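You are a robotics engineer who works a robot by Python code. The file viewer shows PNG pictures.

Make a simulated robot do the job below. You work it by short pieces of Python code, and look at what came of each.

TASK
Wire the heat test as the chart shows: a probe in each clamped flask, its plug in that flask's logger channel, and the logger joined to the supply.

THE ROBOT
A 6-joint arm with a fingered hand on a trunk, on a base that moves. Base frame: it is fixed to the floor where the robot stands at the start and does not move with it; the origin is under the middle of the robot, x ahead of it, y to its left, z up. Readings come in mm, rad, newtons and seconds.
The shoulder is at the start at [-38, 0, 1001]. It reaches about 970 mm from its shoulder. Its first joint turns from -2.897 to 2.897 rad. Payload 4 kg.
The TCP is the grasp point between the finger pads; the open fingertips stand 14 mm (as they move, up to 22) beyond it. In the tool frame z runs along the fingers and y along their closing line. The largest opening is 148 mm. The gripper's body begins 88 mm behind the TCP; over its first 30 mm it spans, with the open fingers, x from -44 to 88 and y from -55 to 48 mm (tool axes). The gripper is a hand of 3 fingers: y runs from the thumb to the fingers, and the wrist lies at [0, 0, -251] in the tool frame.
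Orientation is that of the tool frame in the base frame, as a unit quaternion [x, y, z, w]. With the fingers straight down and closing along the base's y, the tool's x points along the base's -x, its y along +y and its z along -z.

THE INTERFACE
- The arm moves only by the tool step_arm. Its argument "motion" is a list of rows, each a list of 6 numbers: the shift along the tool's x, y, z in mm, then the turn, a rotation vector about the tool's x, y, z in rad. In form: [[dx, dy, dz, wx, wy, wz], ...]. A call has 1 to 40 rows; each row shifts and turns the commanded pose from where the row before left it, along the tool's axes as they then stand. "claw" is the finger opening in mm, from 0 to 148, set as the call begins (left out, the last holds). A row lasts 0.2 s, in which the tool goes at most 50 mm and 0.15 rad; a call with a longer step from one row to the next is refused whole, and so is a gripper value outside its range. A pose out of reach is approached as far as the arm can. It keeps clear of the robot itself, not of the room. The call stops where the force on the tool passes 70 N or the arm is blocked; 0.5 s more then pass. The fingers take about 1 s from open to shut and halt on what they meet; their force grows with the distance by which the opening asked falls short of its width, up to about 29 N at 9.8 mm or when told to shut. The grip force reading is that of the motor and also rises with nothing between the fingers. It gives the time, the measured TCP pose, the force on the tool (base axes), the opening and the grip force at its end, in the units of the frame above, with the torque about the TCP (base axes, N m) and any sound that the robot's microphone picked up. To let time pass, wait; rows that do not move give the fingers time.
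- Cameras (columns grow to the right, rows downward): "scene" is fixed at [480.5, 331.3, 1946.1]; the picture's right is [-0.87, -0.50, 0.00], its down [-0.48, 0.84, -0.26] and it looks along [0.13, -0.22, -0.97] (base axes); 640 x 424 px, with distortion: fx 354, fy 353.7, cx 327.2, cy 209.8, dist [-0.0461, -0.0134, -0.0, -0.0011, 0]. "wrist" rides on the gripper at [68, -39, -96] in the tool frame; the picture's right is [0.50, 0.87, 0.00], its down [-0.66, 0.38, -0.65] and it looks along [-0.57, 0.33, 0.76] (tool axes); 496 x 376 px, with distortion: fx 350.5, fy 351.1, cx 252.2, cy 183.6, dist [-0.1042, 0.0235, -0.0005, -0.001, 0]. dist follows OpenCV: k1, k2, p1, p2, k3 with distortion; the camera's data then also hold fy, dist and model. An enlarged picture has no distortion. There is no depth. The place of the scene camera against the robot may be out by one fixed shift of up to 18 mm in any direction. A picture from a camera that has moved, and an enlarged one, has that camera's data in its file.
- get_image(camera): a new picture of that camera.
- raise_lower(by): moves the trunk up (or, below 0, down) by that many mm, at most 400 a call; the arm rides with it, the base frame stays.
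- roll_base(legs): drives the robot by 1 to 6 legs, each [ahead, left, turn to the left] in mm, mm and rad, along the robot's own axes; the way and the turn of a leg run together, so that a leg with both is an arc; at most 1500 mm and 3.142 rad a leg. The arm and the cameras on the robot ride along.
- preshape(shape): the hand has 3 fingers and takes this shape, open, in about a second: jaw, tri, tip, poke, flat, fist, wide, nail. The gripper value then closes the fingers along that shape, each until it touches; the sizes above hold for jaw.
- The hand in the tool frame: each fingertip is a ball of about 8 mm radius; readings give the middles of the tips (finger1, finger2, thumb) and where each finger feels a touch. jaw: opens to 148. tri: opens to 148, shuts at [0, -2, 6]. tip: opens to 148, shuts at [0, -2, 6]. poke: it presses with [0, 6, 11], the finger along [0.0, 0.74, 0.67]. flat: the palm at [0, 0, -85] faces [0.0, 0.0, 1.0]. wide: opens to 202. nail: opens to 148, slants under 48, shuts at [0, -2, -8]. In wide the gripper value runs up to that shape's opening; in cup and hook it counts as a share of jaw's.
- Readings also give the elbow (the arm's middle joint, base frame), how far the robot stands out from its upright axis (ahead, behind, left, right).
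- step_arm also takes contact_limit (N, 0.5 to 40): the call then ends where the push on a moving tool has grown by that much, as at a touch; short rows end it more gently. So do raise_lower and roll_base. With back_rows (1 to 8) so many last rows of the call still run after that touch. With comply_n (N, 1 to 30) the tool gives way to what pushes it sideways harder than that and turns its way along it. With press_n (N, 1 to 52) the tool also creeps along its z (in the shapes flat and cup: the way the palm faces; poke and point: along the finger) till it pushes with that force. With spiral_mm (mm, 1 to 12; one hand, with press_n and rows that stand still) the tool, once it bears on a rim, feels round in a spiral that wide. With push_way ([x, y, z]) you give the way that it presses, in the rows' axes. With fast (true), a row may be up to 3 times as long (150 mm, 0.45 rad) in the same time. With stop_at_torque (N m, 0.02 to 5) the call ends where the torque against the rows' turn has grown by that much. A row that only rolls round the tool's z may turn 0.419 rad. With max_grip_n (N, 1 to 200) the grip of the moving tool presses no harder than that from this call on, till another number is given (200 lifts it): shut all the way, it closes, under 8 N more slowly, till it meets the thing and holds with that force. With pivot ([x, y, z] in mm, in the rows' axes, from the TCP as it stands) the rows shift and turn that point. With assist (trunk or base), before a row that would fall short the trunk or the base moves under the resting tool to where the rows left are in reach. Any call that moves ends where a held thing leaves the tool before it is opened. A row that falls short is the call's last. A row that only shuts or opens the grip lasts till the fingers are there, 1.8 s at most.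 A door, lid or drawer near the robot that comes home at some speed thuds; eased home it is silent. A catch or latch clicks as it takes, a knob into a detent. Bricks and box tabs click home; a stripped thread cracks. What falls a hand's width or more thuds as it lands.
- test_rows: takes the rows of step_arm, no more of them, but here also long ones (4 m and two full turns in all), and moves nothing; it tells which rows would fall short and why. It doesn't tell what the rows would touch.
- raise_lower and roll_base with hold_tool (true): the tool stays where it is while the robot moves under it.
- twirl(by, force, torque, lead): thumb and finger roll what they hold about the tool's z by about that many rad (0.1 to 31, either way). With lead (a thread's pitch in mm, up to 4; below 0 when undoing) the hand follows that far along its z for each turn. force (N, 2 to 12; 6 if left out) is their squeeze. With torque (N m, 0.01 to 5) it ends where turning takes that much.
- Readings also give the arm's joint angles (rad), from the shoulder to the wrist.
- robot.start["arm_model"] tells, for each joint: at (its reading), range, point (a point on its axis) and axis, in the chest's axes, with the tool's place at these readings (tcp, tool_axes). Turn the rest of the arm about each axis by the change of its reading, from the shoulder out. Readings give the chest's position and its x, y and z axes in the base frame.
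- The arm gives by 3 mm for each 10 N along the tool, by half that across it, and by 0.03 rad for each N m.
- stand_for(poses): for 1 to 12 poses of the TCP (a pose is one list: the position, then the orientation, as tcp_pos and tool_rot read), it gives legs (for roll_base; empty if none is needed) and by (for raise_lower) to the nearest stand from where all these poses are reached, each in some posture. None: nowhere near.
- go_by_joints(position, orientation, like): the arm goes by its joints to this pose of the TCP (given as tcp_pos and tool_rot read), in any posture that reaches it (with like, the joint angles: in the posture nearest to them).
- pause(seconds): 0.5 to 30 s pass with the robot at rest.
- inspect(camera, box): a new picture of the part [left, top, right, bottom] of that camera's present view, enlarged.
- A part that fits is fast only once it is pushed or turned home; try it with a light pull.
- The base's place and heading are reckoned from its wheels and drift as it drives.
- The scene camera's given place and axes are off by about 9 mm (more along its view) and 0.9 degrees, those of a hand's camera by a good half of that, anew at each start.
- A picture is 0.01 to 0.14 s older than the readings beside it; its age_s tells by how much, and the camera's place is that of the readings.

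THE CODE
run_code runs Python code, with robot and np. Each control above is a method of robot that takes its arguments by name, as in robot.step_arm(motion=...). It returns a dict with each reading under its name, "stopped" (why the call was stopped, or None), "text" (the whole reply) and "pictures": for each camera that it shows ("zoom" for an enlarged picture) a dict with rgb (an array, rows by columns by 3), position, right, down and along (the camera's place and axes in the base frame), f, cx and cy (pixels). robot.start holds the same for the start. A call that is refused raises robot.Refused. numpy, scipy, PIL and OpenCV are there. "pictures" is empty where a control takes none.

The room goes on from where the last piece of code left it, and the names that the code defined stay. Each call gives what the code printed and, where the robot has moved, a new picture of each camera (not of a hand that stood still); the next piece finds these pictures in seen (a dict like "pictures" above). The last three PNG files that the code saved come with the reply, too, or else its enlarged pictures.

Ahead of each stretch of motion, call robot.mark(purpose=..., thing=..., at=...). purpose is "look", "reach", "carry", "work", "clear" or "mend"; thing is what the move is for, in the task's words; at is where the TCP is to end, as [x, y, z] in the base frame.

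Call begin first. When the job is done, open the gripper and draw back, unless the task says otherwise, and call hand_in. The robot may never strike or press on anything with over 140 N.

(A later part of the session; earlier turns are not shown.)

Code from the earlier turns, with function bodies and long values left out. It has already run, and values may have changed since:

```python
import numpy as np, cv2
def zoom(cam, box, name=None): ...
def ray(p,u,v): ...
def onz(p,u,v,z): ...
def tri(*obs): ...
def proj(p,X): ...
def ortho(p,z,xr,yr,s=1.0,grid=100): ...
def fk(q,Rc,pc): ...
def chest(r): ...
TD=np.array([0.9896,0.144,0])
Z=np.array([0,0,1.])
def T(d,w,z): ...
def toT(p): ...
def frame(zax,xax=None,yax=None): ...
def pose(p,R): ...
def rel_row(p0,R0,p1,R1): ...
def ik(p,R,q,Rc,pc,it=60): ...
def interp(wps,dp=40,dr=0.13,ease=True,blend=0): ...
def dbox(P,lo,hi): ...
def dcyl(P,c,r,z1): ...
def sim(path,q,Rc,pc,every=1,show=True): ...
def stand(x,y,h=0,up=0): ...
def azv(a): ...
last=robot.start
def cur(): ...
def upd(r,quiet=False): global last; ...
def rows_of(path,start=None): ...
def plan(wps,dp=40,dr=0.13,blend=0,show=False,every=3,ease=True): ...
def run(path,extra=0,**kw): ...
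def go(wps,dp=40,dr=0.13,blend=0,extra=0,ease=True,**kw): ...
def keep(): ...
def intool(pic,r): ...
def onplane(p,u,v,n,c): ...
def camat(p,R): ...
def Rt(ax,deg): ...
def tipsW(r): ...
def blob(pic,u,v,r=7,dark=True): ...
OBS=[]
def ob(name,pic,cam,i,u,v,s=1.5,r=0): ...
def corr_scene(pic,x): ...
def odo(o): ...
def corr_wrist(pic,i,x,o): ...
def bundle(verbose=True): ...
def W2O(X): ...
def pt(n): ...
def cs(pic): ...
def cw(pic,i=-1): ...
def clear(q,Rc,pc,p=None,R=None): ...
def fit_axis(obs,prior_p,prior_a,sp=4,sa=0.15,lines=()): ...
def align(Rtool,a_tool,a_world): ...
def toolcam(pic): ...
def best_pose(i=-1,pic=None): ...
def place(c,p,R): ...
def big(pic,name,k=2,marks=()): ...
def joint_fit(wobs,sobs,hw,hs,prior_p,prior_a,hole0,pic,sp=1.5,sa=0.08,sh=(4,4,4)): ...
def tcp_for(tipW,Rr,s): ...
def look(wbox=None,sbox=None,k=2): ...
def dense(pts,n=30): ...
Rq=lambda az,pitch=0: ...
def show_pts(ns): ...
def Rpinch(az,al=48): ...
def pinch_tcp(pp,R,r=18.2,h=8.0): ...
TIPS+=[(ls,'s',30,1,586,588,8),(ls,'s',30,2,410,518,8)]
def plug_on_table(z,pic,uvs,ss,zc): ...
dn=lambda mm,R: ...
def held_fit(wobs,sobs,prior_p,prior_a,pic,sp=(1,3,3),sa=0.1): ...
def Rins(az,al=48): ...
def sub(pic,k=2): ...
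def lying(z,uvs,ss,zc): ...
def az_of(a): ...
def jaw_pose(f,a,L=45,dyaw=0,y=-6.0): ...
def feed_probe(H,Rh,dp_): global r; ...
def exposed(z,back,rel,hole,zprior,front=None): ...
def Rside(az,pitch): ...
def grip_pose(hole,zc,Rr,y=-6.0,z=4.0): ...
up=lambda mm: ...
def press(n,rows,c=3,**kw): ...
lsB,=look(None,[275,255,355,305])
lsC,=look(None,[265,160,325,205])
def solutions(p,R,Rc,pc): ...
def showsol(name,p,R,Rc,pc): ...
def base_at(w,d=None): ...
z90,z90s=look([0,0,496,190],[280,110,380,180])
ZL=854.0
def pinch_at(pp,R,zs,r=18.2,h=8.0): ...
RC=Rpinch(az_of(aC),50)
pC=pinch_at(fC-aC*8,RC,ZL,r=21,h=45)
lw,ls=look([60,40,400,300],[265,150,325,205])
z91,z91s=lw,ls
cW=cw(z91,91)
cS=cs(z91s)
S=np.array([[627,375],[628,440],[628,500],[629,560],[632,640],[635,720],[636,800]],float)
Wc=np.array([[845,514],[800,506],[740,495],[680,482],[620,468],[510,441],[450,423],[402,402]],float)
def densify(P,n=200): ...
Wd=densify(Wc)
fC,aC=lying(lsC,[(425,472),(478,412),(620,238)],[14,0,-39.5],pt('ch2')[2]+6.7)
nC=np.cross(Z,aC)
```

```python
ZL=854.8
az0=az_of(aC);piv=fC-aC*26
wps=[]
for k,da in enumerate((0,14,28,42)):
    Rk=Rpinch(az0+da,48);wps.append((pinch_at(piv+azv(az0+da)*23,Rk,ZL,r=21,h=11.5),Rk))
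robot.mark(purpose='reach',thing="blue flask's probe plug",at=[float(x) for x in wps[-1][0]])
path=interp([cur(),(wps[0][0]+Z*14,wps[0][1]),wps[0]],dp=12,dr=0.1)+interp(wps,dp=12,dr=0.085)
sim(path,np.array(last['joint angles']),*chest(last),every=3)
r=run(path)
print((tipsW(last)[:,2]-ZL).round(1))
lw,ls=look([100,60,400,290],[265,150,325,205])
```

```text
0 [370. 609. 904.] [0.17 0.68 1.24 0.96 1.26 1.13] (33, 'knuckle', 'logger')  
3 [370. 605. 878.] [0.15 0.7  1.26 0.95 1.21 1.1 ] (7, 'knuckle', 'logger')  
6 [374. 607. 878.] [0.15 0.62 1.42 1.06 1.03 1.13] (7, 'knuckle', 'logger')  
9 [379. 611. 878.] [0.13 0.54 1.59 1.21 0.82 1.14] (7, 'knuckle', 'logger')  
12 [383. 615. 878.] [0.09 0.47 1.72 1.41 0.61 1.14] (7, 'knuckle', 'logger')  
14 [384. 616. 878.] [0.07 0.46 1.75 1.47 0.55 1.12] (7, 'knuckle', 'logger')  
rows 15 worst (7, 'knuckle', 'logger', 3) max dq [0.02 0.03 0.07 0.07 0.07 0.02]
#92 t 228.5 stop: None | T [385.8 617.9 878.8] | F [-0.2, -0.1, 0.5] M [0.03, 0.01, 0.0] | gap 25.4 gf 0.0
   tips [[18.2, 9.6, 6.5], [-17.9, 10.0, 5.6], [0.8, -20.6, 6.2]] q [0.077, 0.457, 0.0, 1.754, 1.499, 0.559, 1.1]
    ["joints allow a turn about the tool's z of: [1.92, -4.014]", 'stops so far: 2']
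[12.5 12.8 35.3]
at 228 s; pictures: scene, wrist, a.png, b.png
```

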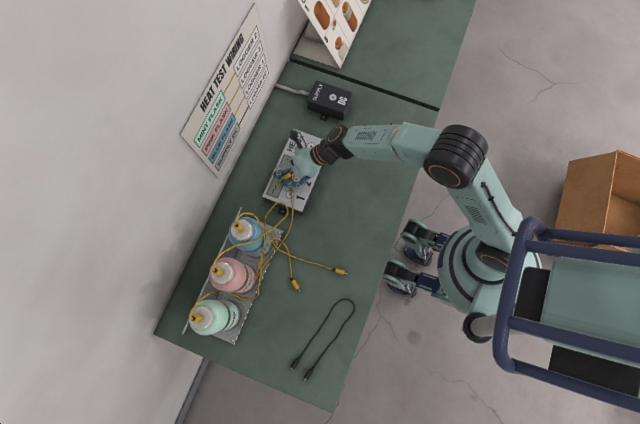

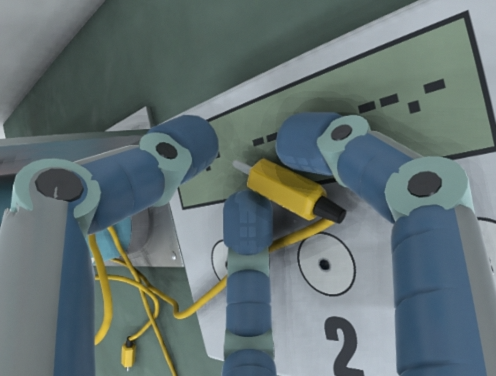

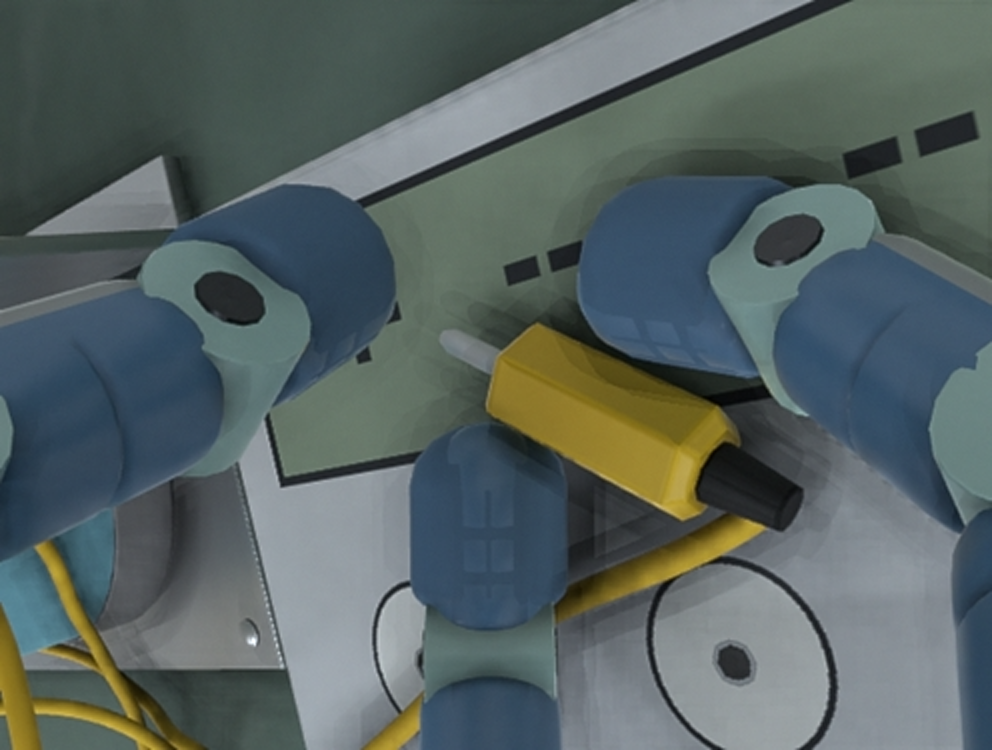

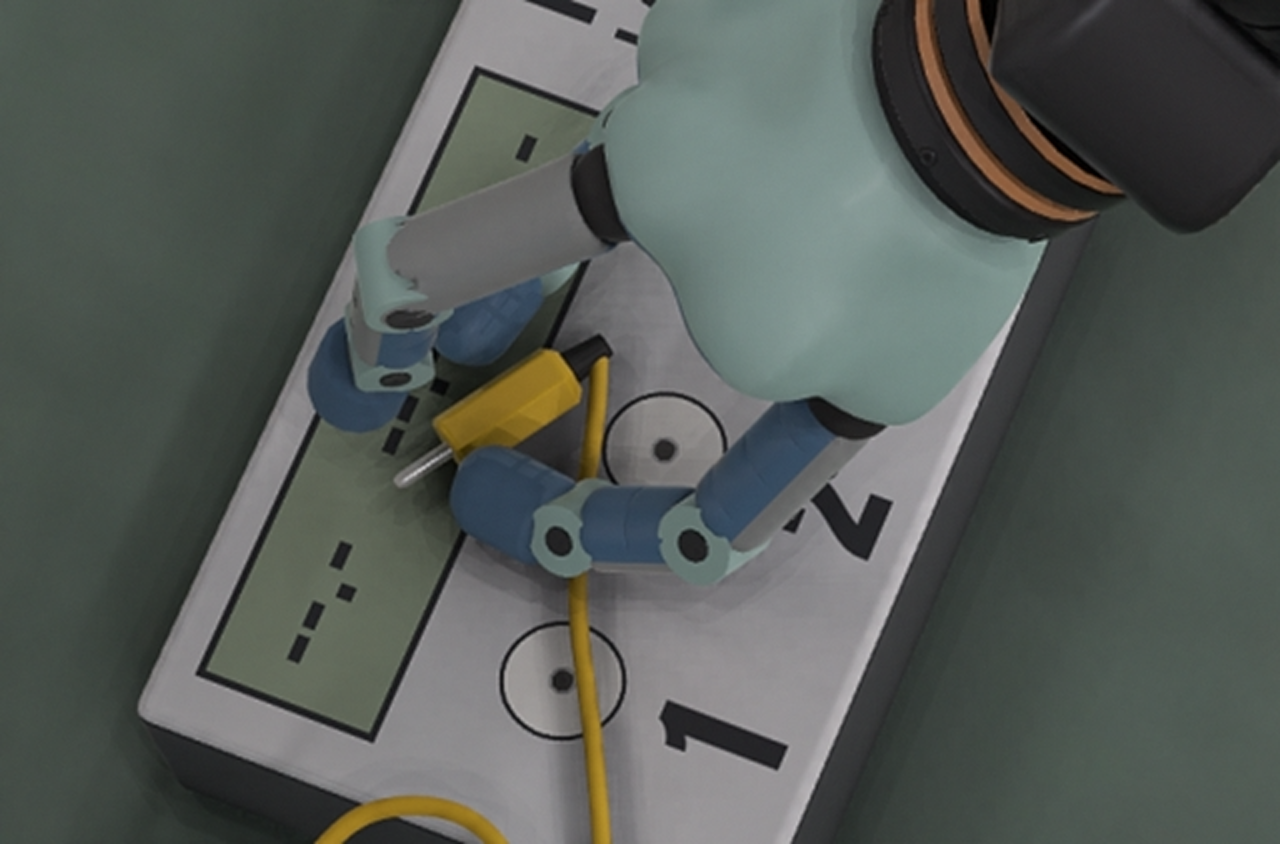

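```python
z92,z92s=lw,ls
ob('ch2',z92,'w',92,734,663,2);ob('screwRF',z92,'w',92,250,633,2.5)
bundle(False);show_pts(['ch1','ch2','ch3'])
cW=cw(z92,92);cS=cs(z92s)
tipC,e=tri((cW,441,337),(cS,398,484));print('tip',toT(tipC).round(1),e)
relC,e=tri((cW,793,508),(cS,606,345));print('rel',toT(relC).round(1),e,np.linalg.norm(tipC-relC),az_of(tipC-relC))
p,R=best_pose(-1,z92)
X,e=tri((cW,229,297),(cS,396,379));print('thumb joint cap',(R.T@(X-p)).round(1),e)
Wf=seen['wrist'];X,e=tri((cw(Wf,92),58.5,184),(cS,410,319));print('thumb knuckle cap',(R.T@(X-p)).round(1),e)
print(toT(tipsW(last)[0]),toT(tipsW(last)[1]))
for uv in ((599,380),(590,475),(578,590),(583,680),(600,840)): print(toT(onz(cS,*uv,860)).round(1))
```

```text
rms 0.5916575436236478 scene [-1.28 -1.11 -8.59] [ 0.02 -0.09  0.62] wrist [3.47 0.02 0.23] [-0.58 -0.01  0.18] +- [0.49 0.46 0.56] odo [[ 9.79  0.92  0.91]
 [12.65  8.7   1.81]
 [10.78 13.79  1.8 ]]
ch1 [345.  572.6 855.7]
ch2 [344.  627.7 855.4]
ch3 [343.1 681.6 855.6]
tip [392.4 599.  861.5] [0.2, 0.2]
rel [363.  643.4 860.2] [0.1, 0.1] 53.261944258103846 -56.54192362840893
thumb joint cap [ -1.9 -25.4  -4.5] [4.0, 4.0]
thumb knuckle cap [ -3.6 -47.9 -33.5] [4.8, 4.8]
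[393.87 634.27 867.32] [374.44 603.82 867.59]
[361.5 635.7 860. ]
[355.4 615.3 860. ]
[348.3 590.8 860. ]
[339.9 572.9 860. ]
[323.8 541.9 860. ]
at 228 s; pictures: none, as the robot has not moved
```

```python
def onplane(c,u,v,P0,n):
    o,d=ray(c,u,v);return o+d*((P0-o)@n)/(d@n)
for w_ in (7,8.5,10):
    a=[R.T@(onplane(c,u,v,p+R[:,0]*sg*w_,R[:,0])-p) for c,u,v,sg in ((cW,229,297,1),(cS,396,379,-1),(cw(Wf,92),58.5,184,1),(cS,410,319,-1))]
    print(w_,np.round(a,1).tolist())
```

```text
7 [[7.0, -29.2, -11.7], [-7.0, -27.9, -12.0], [7.0, -50.0, -38.6], [-7.0, -45.9, -37.1]]
8.5 [[8.5, -29.4, -13.7], [-8.5, -30.6, -14.7], [8.5, -49.7, -39.9], [-8.5, -48.5, -39.8]]
10 [[10.0, -29.6, -15.7], [-10.0, -33.2, -17.5], [10.0, -49.4, -41.2], [-10.0, -51.1, -42.4]]
at 228 s; pictures: none, as the robot has not moved
```

```python
p,R=cur()
d_=T(385.8,612.7,0)-T(374.4,603.8,0)-Z*1.5
r=go([(p+d_*1.1,R)],dp=5,ease=False)
print((tipsW(last)[:,2]-ZL).round(1))
lw,ls=look([100,60,400,290],[265,150,325,205])
```

```text
rows 4 worst (6, 'knuckle', 'logger', 2) max dq [0.   0.01 0.01 0.01 0.   0.01]
#93 t 229.6 stop: None | T [397.7 627.5 876.6] | F [-0.5, 0.5, -0.6] M [0.01, 0.0, 0.02] | gap 25.2 gf 0.1
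   tips [[18.2, 9.6, 6.5], [-18.3, 10.5, 6.1], [0.8, -20.6, 6.2]] q [0.091, 0.489, 0.0, 1.695, 1.449, 0.572, 1.148]
    ["joints allow a turn about the tool's z of: [1.745, -4.189]", 'stops so far: 2']
[10.3  9.9 33.1]
at 230 s; pictures: scene, wrist, a.png, b.png
```

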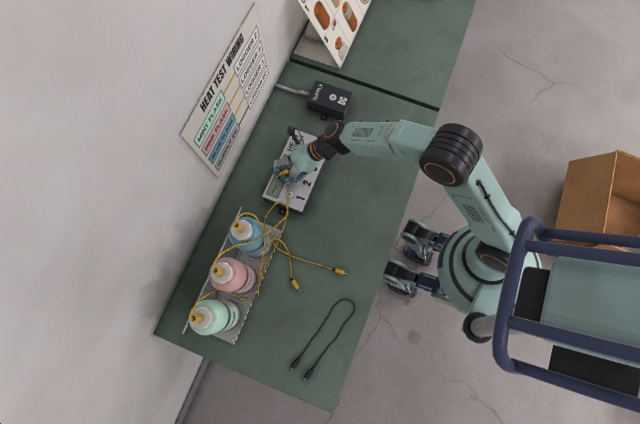

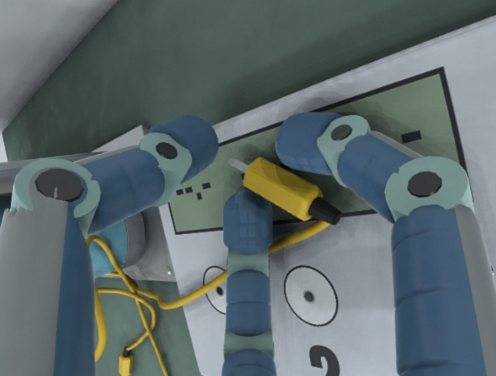

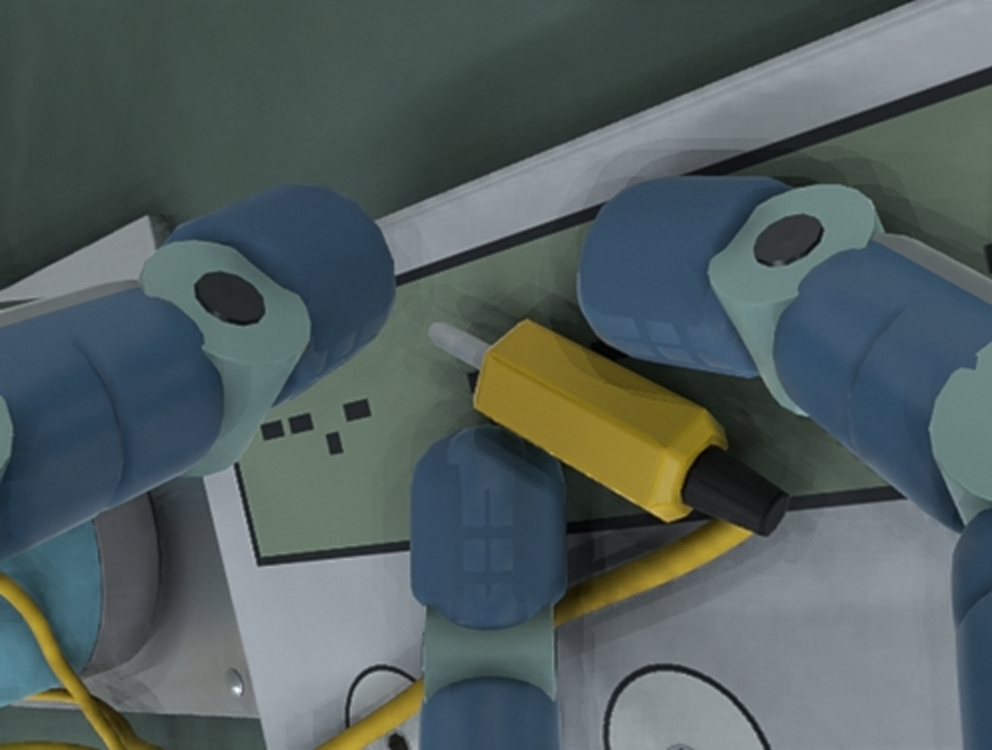

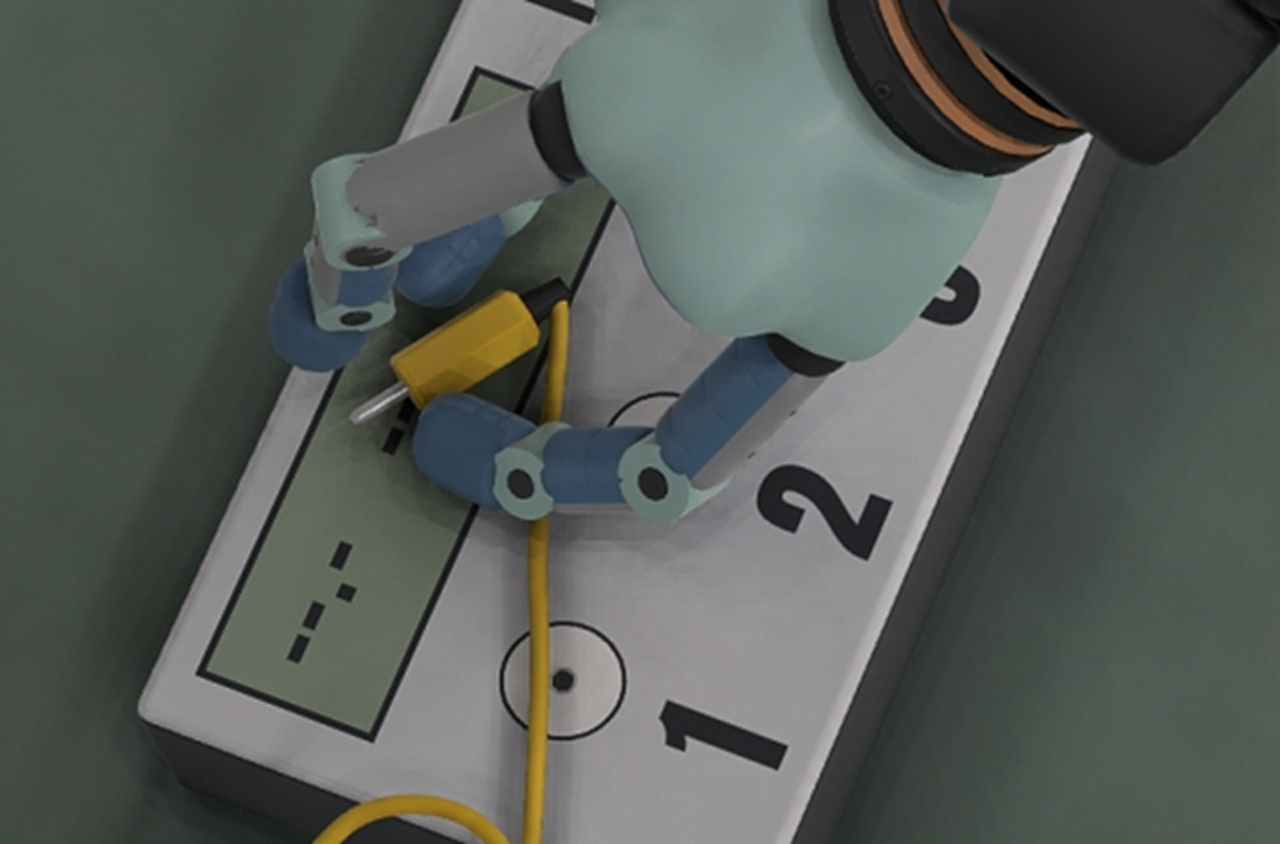

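```python
z93,z93s=lw,ls
cW=cw(z93,93);cS=cs(z93s)
tipC,e=tri((cW,430,328),(cS,351,420));print('tip',toT(tipC).round(1),e)
relC,e=tri((cW,777,513),(cS,565,288));print('rel',toT(relC).round(1),e,np.linalg.norm(tipC-relC),az_of(tipC-relC))
aC=azv(az_of(tipC-relC));fC=(tipC-aC*14+relC+aC*39.5)/2
AL=55
RC=Rpinch(az_of(aC)+4,AL)
pC=pinch_at(fC-aC*17,RC,ZL,r=21,h=10)
p,R=cur()
robot.mark(purpose='reach',thing="blue flask's probe plug",at=[float(x) for x in pC])
path=interp([(p,R),(p+Z*11-np.cross(aC,Z)*2,R),(pC+Z*11,RC),(pC,RC)],dp=8,dr=0.1,blend=0.5)
sim(path,np.array(last['joint angles']),*chest(last),every=3)
r=run(path)
print((tipsW(last)[:,2]-ZL).round(1))
lw,ls=look([100,60,400,290],[265,150,325,205])
```

```text
tip [406.7 608.5 862.2] [0.1, 0.1]
rel [375.8 652.  861.2] [0.2, 0.2] 53.322245147819785 -54.61236175817024
0 [397. 627. 880.] [0.09 0.48 1.69 1.44 0.57 1.16] (9, 'knuckle', 'logger')  
3 [393. 629. 888.] [0.14 0.52 1.63 1.38 0.75 1.1 ] (15, 'knuckle', 'logger')  
6 [390. 633. 883.] [0.2  0.61 1.52 1.32 0.96 1.02] (8, 'knuckle', 'logger')  
8 [390. 633. 877.] [0.2  0.62 1.52 1.32 0.95 1.01] (3, 'knuckle', 'logger')  
rows 9 worst (3, 'knuckle', 'logger', 8) max dq [0.03 0.03 0.05 0.03 0.09 0.04]
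#94 t 231.8 stop: None | T [387.3 631.7 876.1] | F [0.1, -0.2, 2.4] M [0.02, 0.05, 0.01] | gap 25.2 gf 0.1
   tips [[18.2, 9.6, 6.5], [-17.7, 10.2, 6.5], [0.8, -20.6, 6.2]] q [0.195, 0.611, 0.0, 1.531, 1.323, 0.949, 1.002]
    ["joints allow a turn about the tool's z of: [1.92, -4.014]", 'stops so far: 2']
[ 9.8  9.2 34.6]
at 232 s; pictures: scene, wrist, a.png, b.png
```

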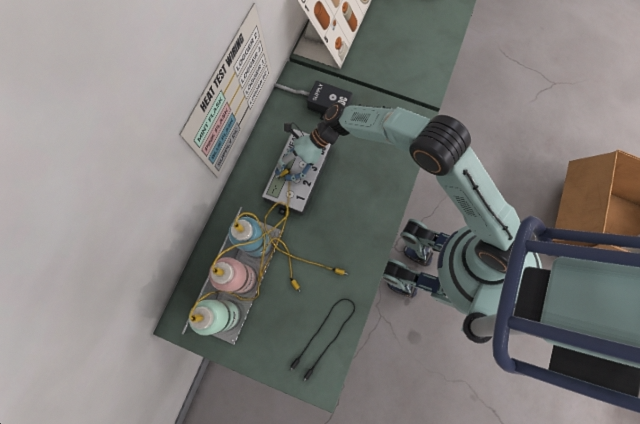

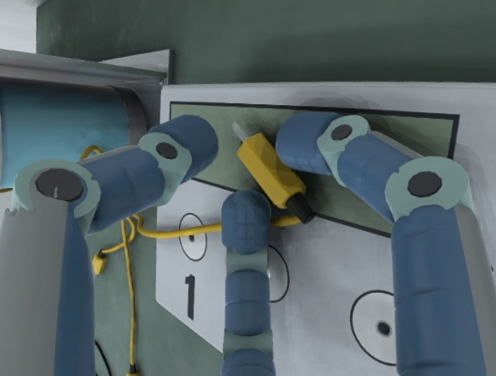

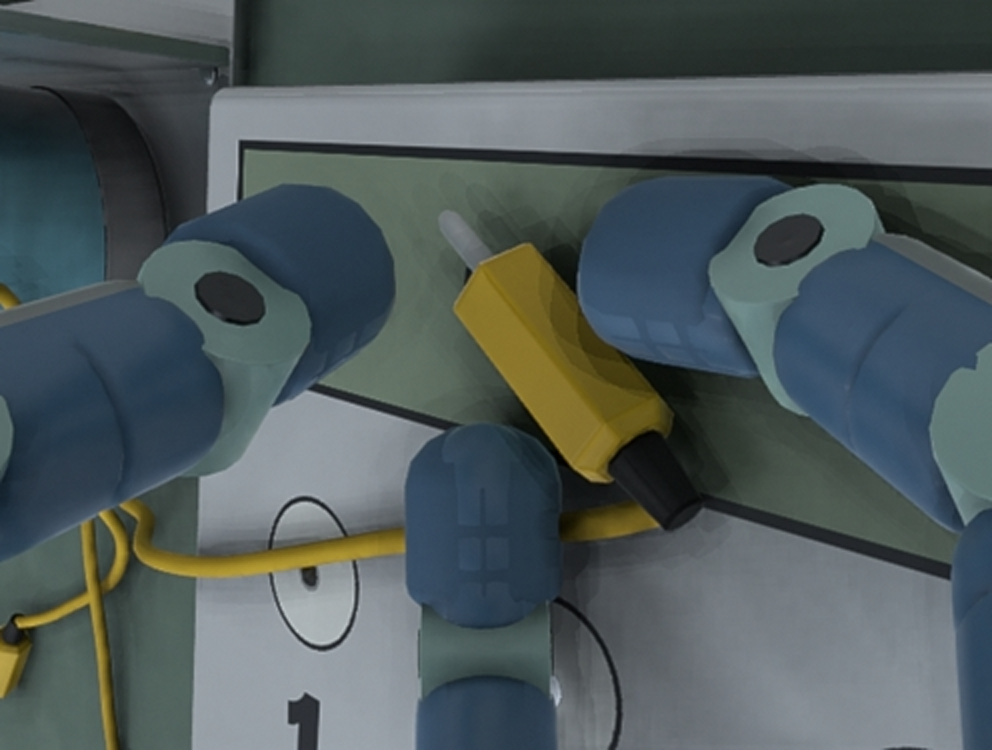

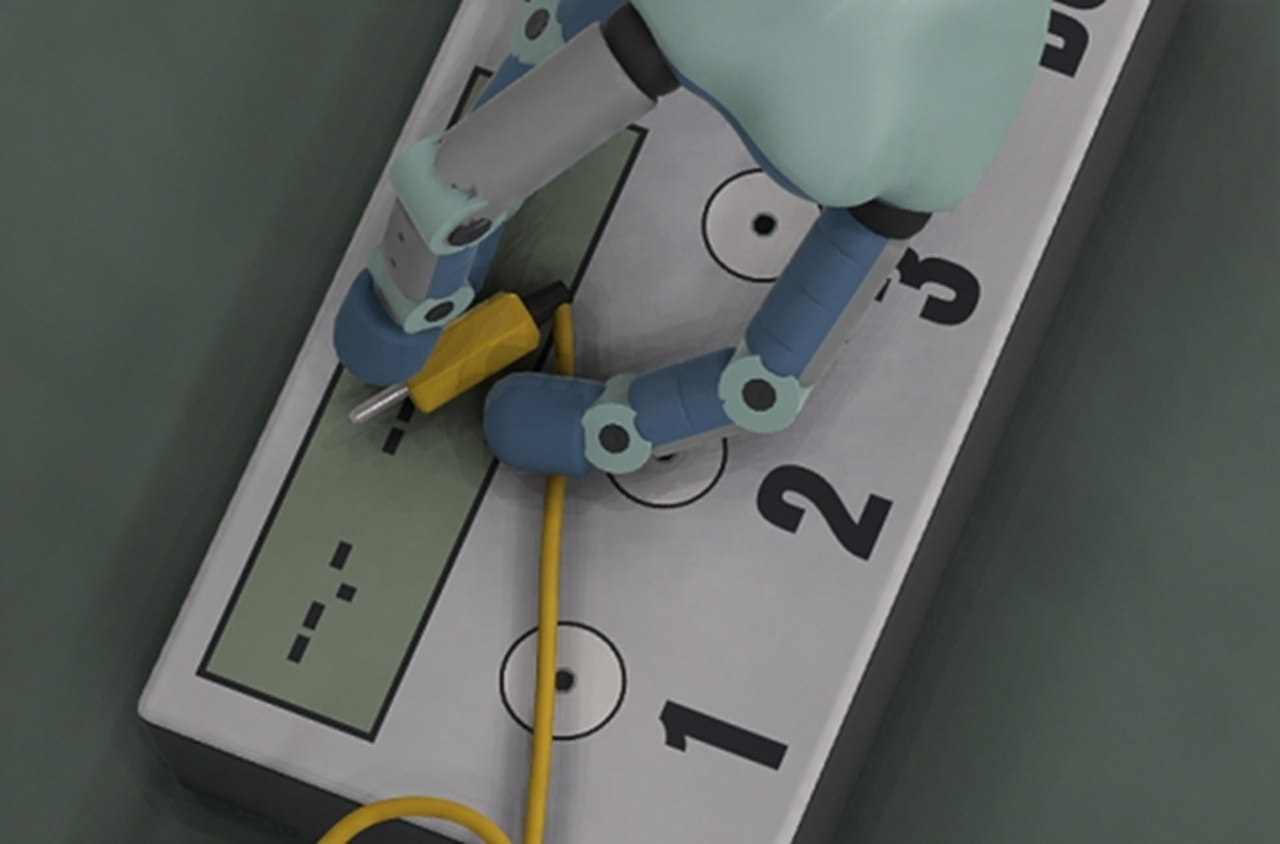

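```python
def plug_tool(f,a):
    p,R=cur();t=np.array(last['fingertips']);m=(t[0]+t[1])/2;mw=p+R@m
    print('pinch: along',((mw-f)@a).round(1),'right',((mw-f)@np.cross(a,Z)).round(1),'h',(tipsW(last)[:,2]-f[2]).round(1))
plug_tool(fC,aC)
p,R=cur()
r=run([(p-Z*3.5+np.cross(aC,Z)*1.5,R)],extra=1,claw=20)
plug_tool(fC,aC)
lw,ls=look([180,90,340,240],[270,160,305,190])
```

```text
pinch: along -16.6 right -2.2 h [ 2.8  2.2 27.6]
#95 t 232.7 stop: None | T [388.4 632.5 872.2] | F [0.4, -0.7, -0.2] M [-0.02, 0.02, 0.02] | gap 19.5 gf 0.1
   tips [[11.2, 2.9, 2.1], [-11.1, 3.0, 2.6], [0.2, -8.5, 0.8]] q [0.195, 0.62, 0.0, 1.527, 1.326, 0.946, 0.995]
    ['touch: [[6.2, 5.4, 6.4], [-5.3, 5.4, 7.8], -]', "joints allow a turn about the tool's z of: [1.92, -4.014]", 'stops so far: 2']
pinch: along -16.0 right -1.0 h [ 7.   6.5 17. ]
at 233 s; pictures: scene, wrist, a.png, b.png
```

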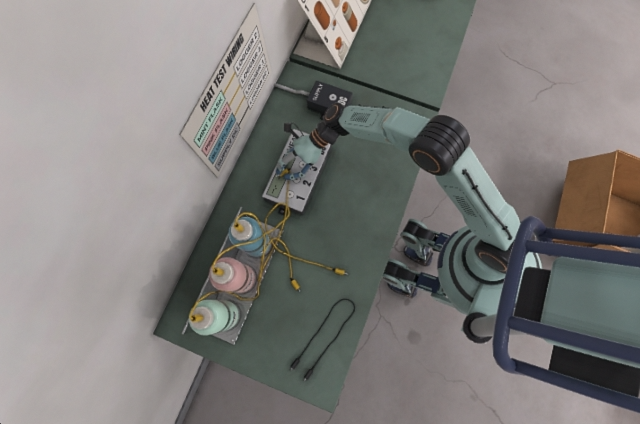

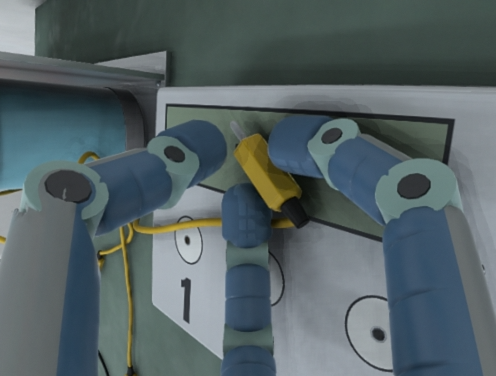

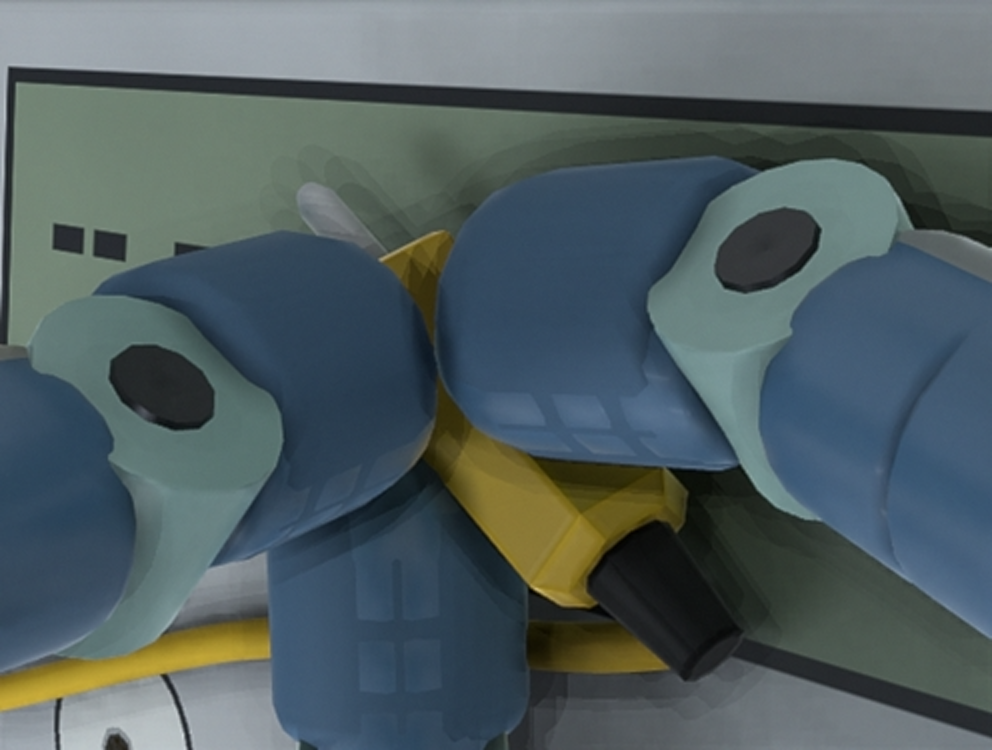

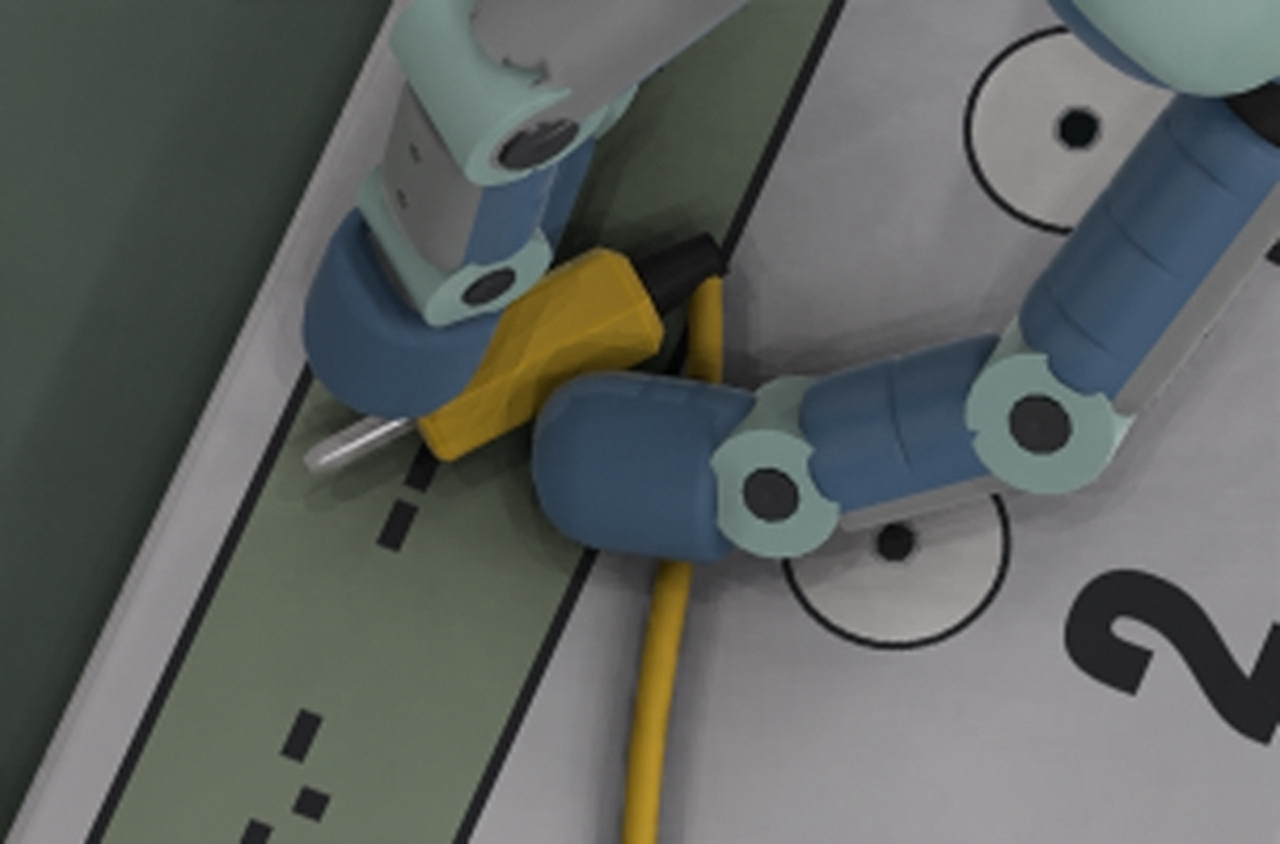

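```python
r=upd(robot.pause(seconds=0.5))
plug_tool(fC,aC)
lw,ls=look([180,90,340,240],[270,160,305,190])
```

```text
#96 t 233.6 stop: None | T [389.6 631.8 874.5] | F [1.0, 0.9, 4.7] M [0.01, 0.03, 0.02] | gap 19.0 gf 0.1
   tips [[16.4, 8.8, 5.8], [-15.2, 8.5, 6.3], [0.3, -17.8, 5.7]] q [0.195, 0.618, 0.0, 1.525, 1.326, 0.948, 0.998]
    ['mean force: [1.36, -0.05, 5.46]', 'touch: [[19.1, 16.0, 10.4], -, -]', 'stops so far: 2']
pinch: along -15.0 right 0.1 h [ 2.3  2.2 24. ]
at 234 s; pictures: scene, wrist, a.png, b.png
```

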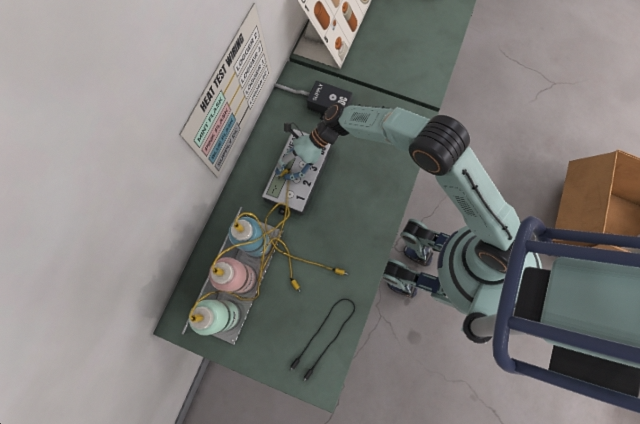

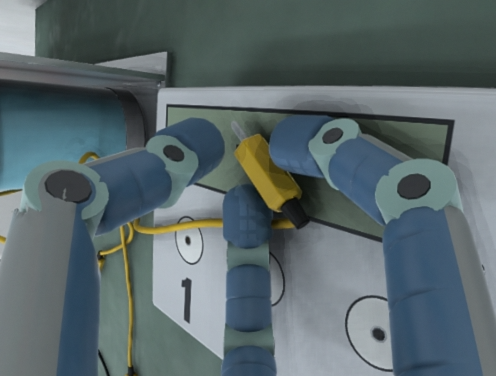

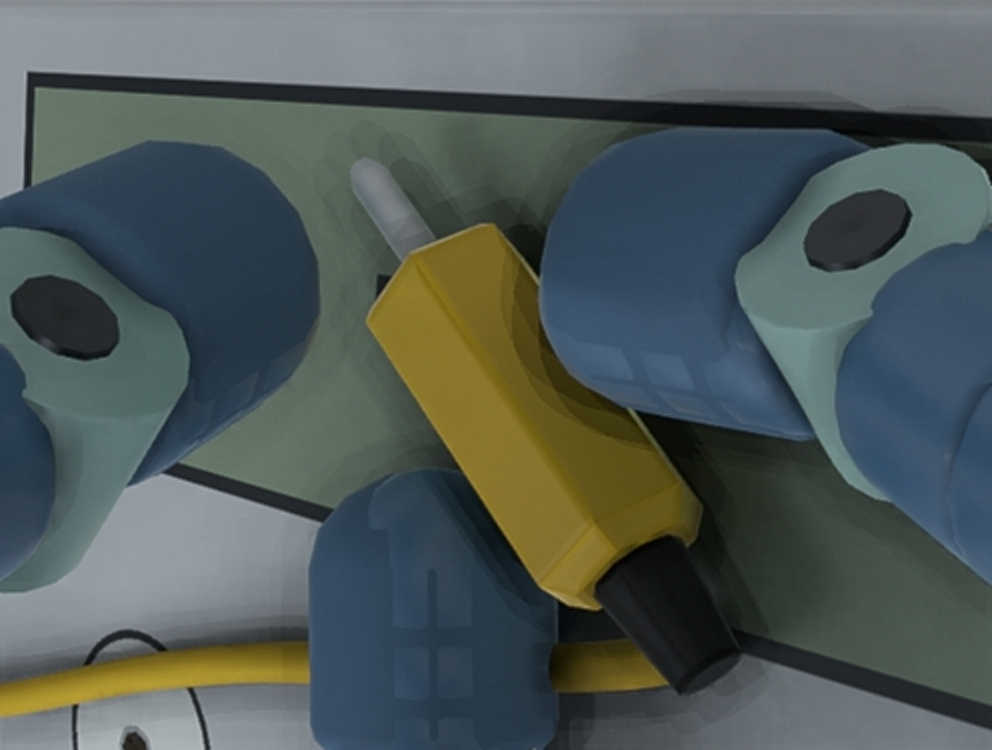

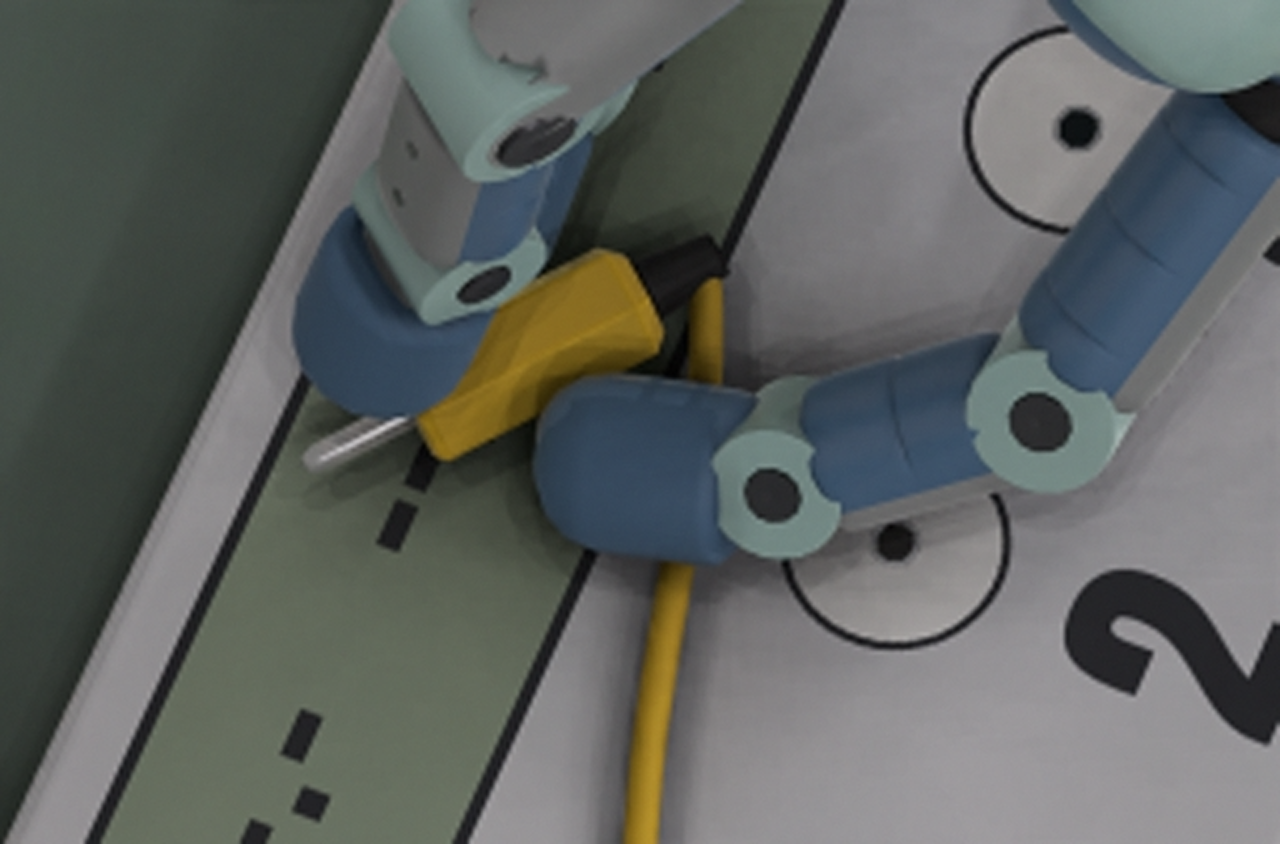

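```python
p,R=cur()
r=run([(p-Z*1.5,R),(p-Z*3,R)],extra=3,claw=13,max_grip_n=5)
plug_tool(fC,aC)
r=upd(robot.pause(seconds=0.5))
plug_tool(fC,aC)
lw,=look([180,90,340,240])
```

```text
#97 t 234.8 stop: None | T [388.9 632.9 869.8] | F [-0.6, -0.2, 2.7] M [-0.01, 0.04, 0.04] | gap 15.8 gf 5.3
   tips [[12.7, 5.0, 4.7], [-13.4, 2.0, 4.0], [0.0, -11.1, 4.0]] q [0.195, 0.625, 0.0, 1.525, 1.328, 0.948, 0.993]
    ['mean force: [-1.14, -0.46, 2.46]', 'touch: [[7.1, 6.7, 5.8], [-6.6, 5.4, 5.0], -]', "joints allow a turn about the tool's z of: [1.92, -4.014]", 'stops so far: 2']
pinch: along -14.7 right -0.6 h [ 1.3  4.1 14.8]
#98 t 235.4 stop: None | T [388.9 632.9 869.8] | F [-0.9, -0.4, 2.6] M [-0.01, 0.05, 0.02] | gap 15.7 gf 5.0
   tips [[12.7, 5.0, 4.7], [-13.4, 2.0, 4.0], [0.0, -11.1, 4.0]] q [0.195, 0.625, 0.0, 1.525, 1.328, 0.948, 0.993]
    ['mean force: [-0.86, -0.46, 2.18]', 'touch: [[6.8, 7.5, 6.5], [-7.2, 6.0, 7.0], -]', 'stops so far: 2']
pinch: along -14.7 right -0.6 h [ 1.3  4.1 14.8]
at 235 s; pictures: scene, wrist, a.png
```

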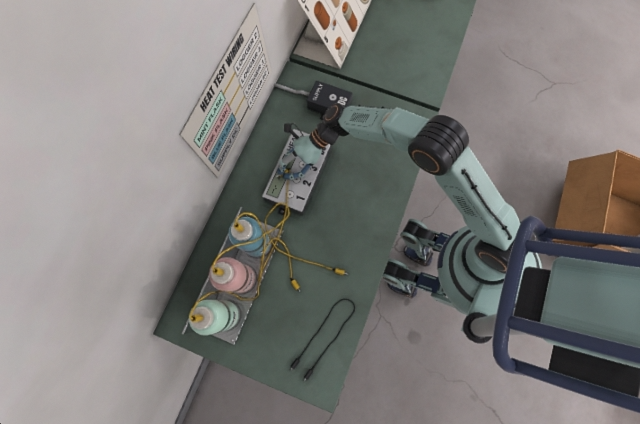

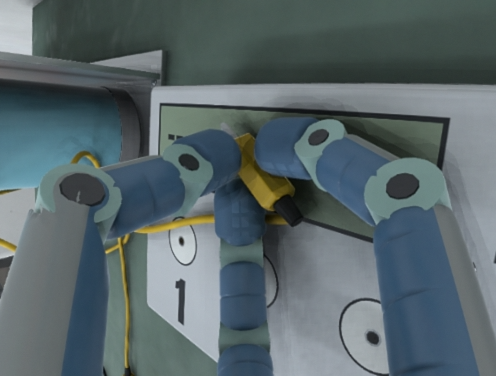

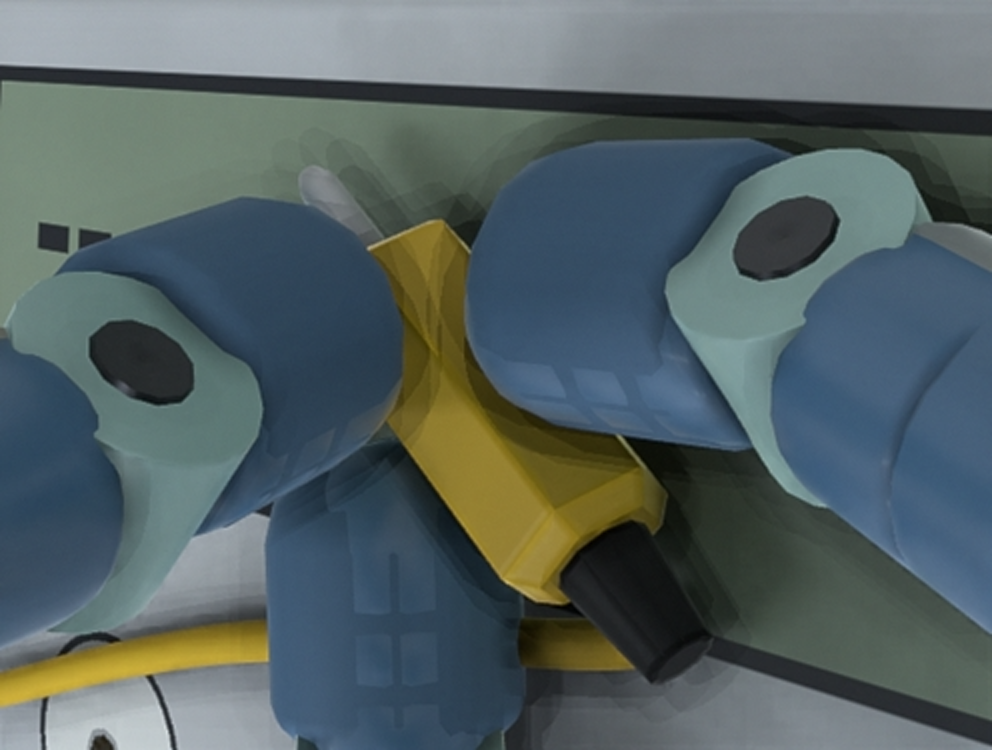

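```python
p,R=cur()
robot.mark(purpose='carry',thing="blue flask's probe plug",at=[float(x) for x in pt('ch1')+Z*25])
r=run([(p+Z*3,R),(p+Z*9,R),(p+Z*20,R),(p+Z*32,R)])
lw,ls=look([180,90,340,240],[268,155,308,190])
```

```text
#99 t 236.6 stop: None | T [389.3 631.9 903.6] | F [-0.2, -0.4, -0.2] M [-0.01, 0.02, 0.0] | gap 13.1 gf 0.1
   tips [[13.2, 7.8, 6.0], [-11.9, 8.1, 6.0], [-0.4, -15.6, 5.9]] q [0.197, 0.571, 0.0, 1.518, 1.286, 0.963, 1.063]
    ["joints allow a turn about the tool's z of: [1.92, -4.014]", 'stops so far: 2']
at 237 s; pictures: scene, wrist, a.png, b.png
```

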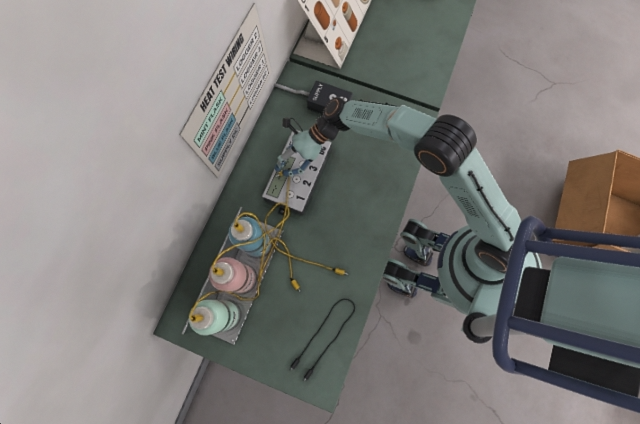

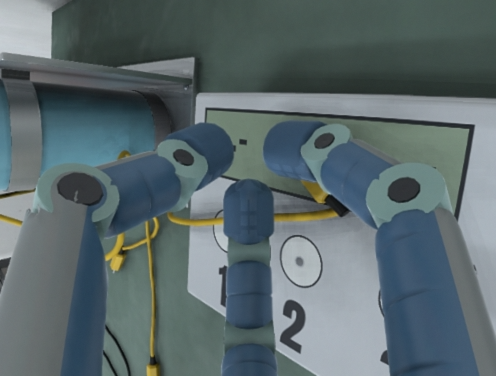

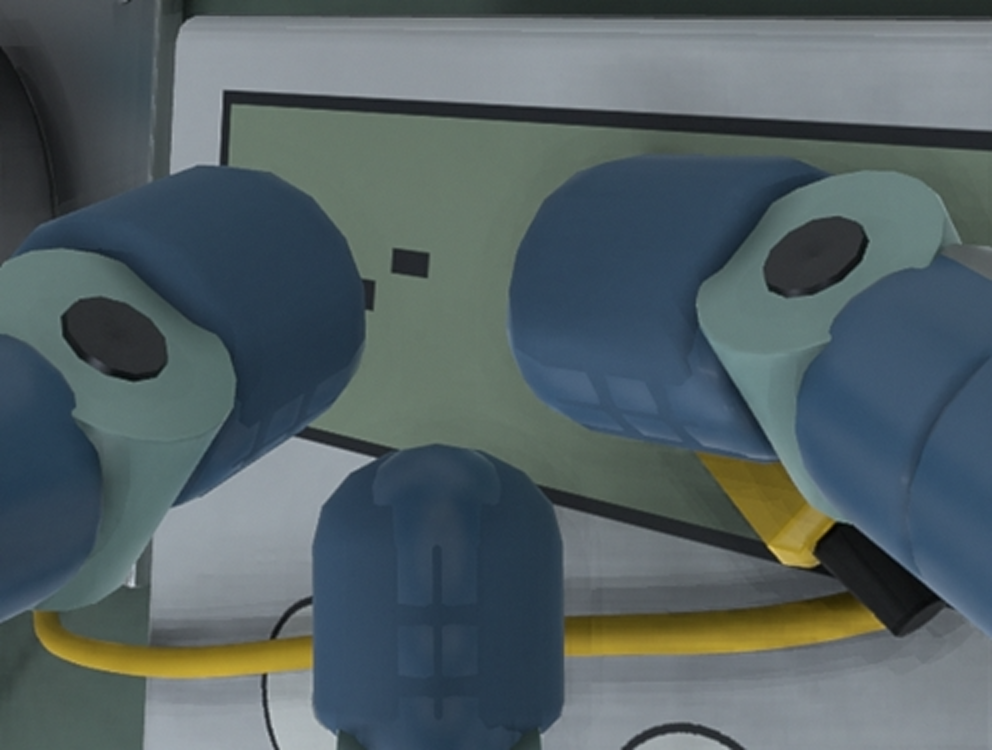

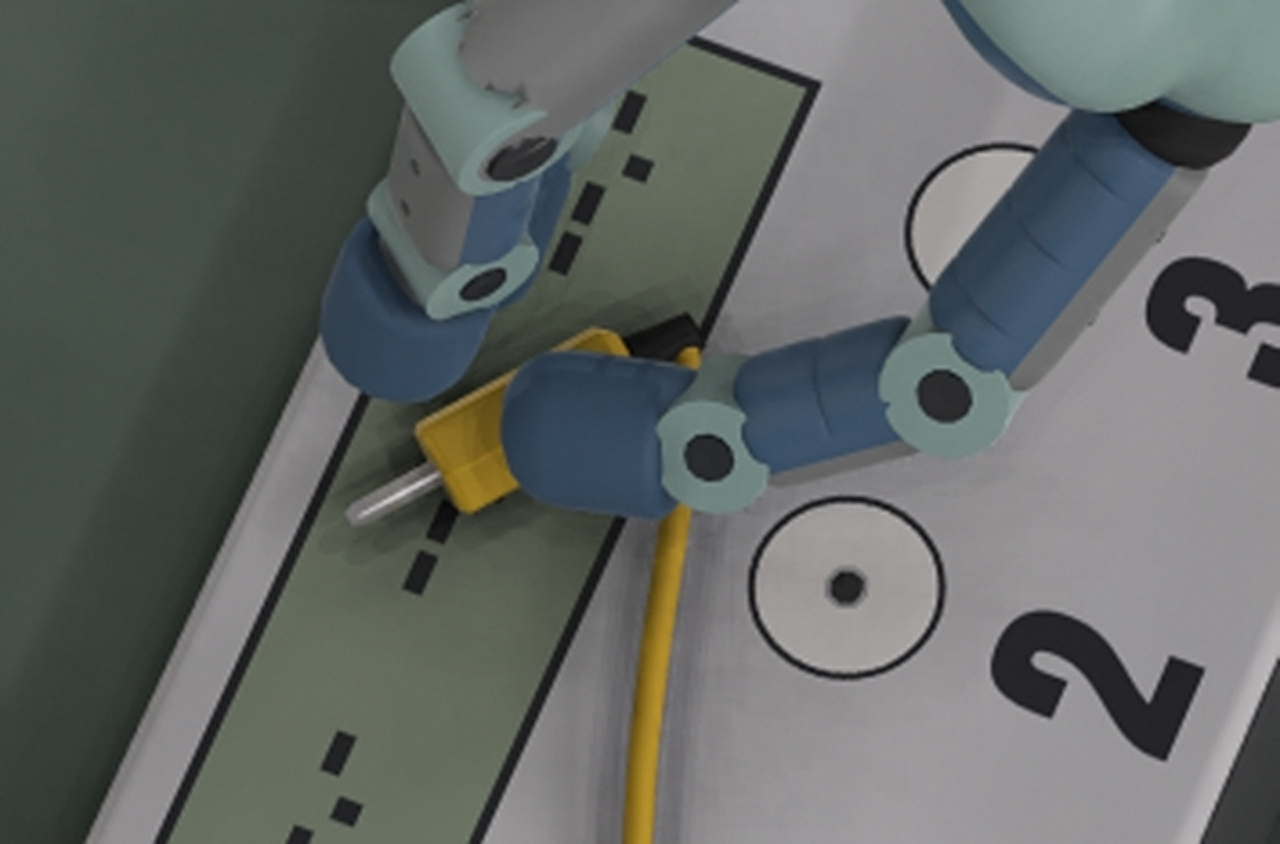

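```python
fC,aC=lying(ls,[(350,518),(437,473),(695,328)],[14,0,-39.5],861.7)
AL=52
RC=Rpinch(az_of(aC)+9,AL)
pC=pinch_at(fC-aC*12.5,RC,ZL+0.5,r=20,h=8)
robot.mark(purpose='mend',thing="blue flask's probe plug",at=[float(x) for x in pC])
r=go([(pC+Z*16,RC),(pC,RC)],dp=8,blend=0.5,claw=24,max_grip_n=7)
plug_tool(fC,aC)
lw,ls=look([180,90,340,240],[270,160,305,190])
```

```text
front [399.88 621.7  861.7 ] az -51.3 scale 0.995
rows 5 worst (2, 'knuckle', 'logger', 4) max dq [0.02 0.02 0.04 0.03 0.08 0.02]
#100 t 238.1 stop: None | T [393.  631.  874.2] | F [-1.0, -0.4, 2.3] M [-0.01, 0.06, 0.03] | gap 24.3 gf 0.1
   tips [[16.4, 9.1, 5.8], [-17.0, 9.4, 5.4], [-0.6, -20.7, 6.0]] q [0.157, 0.56, 0.0, 1.604, 1.379, 0.792, 1.063]
    ['touch: [[20.5, 15.5, 11.2], -, -]', "joints allow a turn about the tool's z of: [1.92, -4.014]", 'stops so far: 2']
pinch: along -12.7 right -0.1 h [ 1.6  1.9 25.1]
at 238 s; pictures: scene, wrist, a.png, b.png
```

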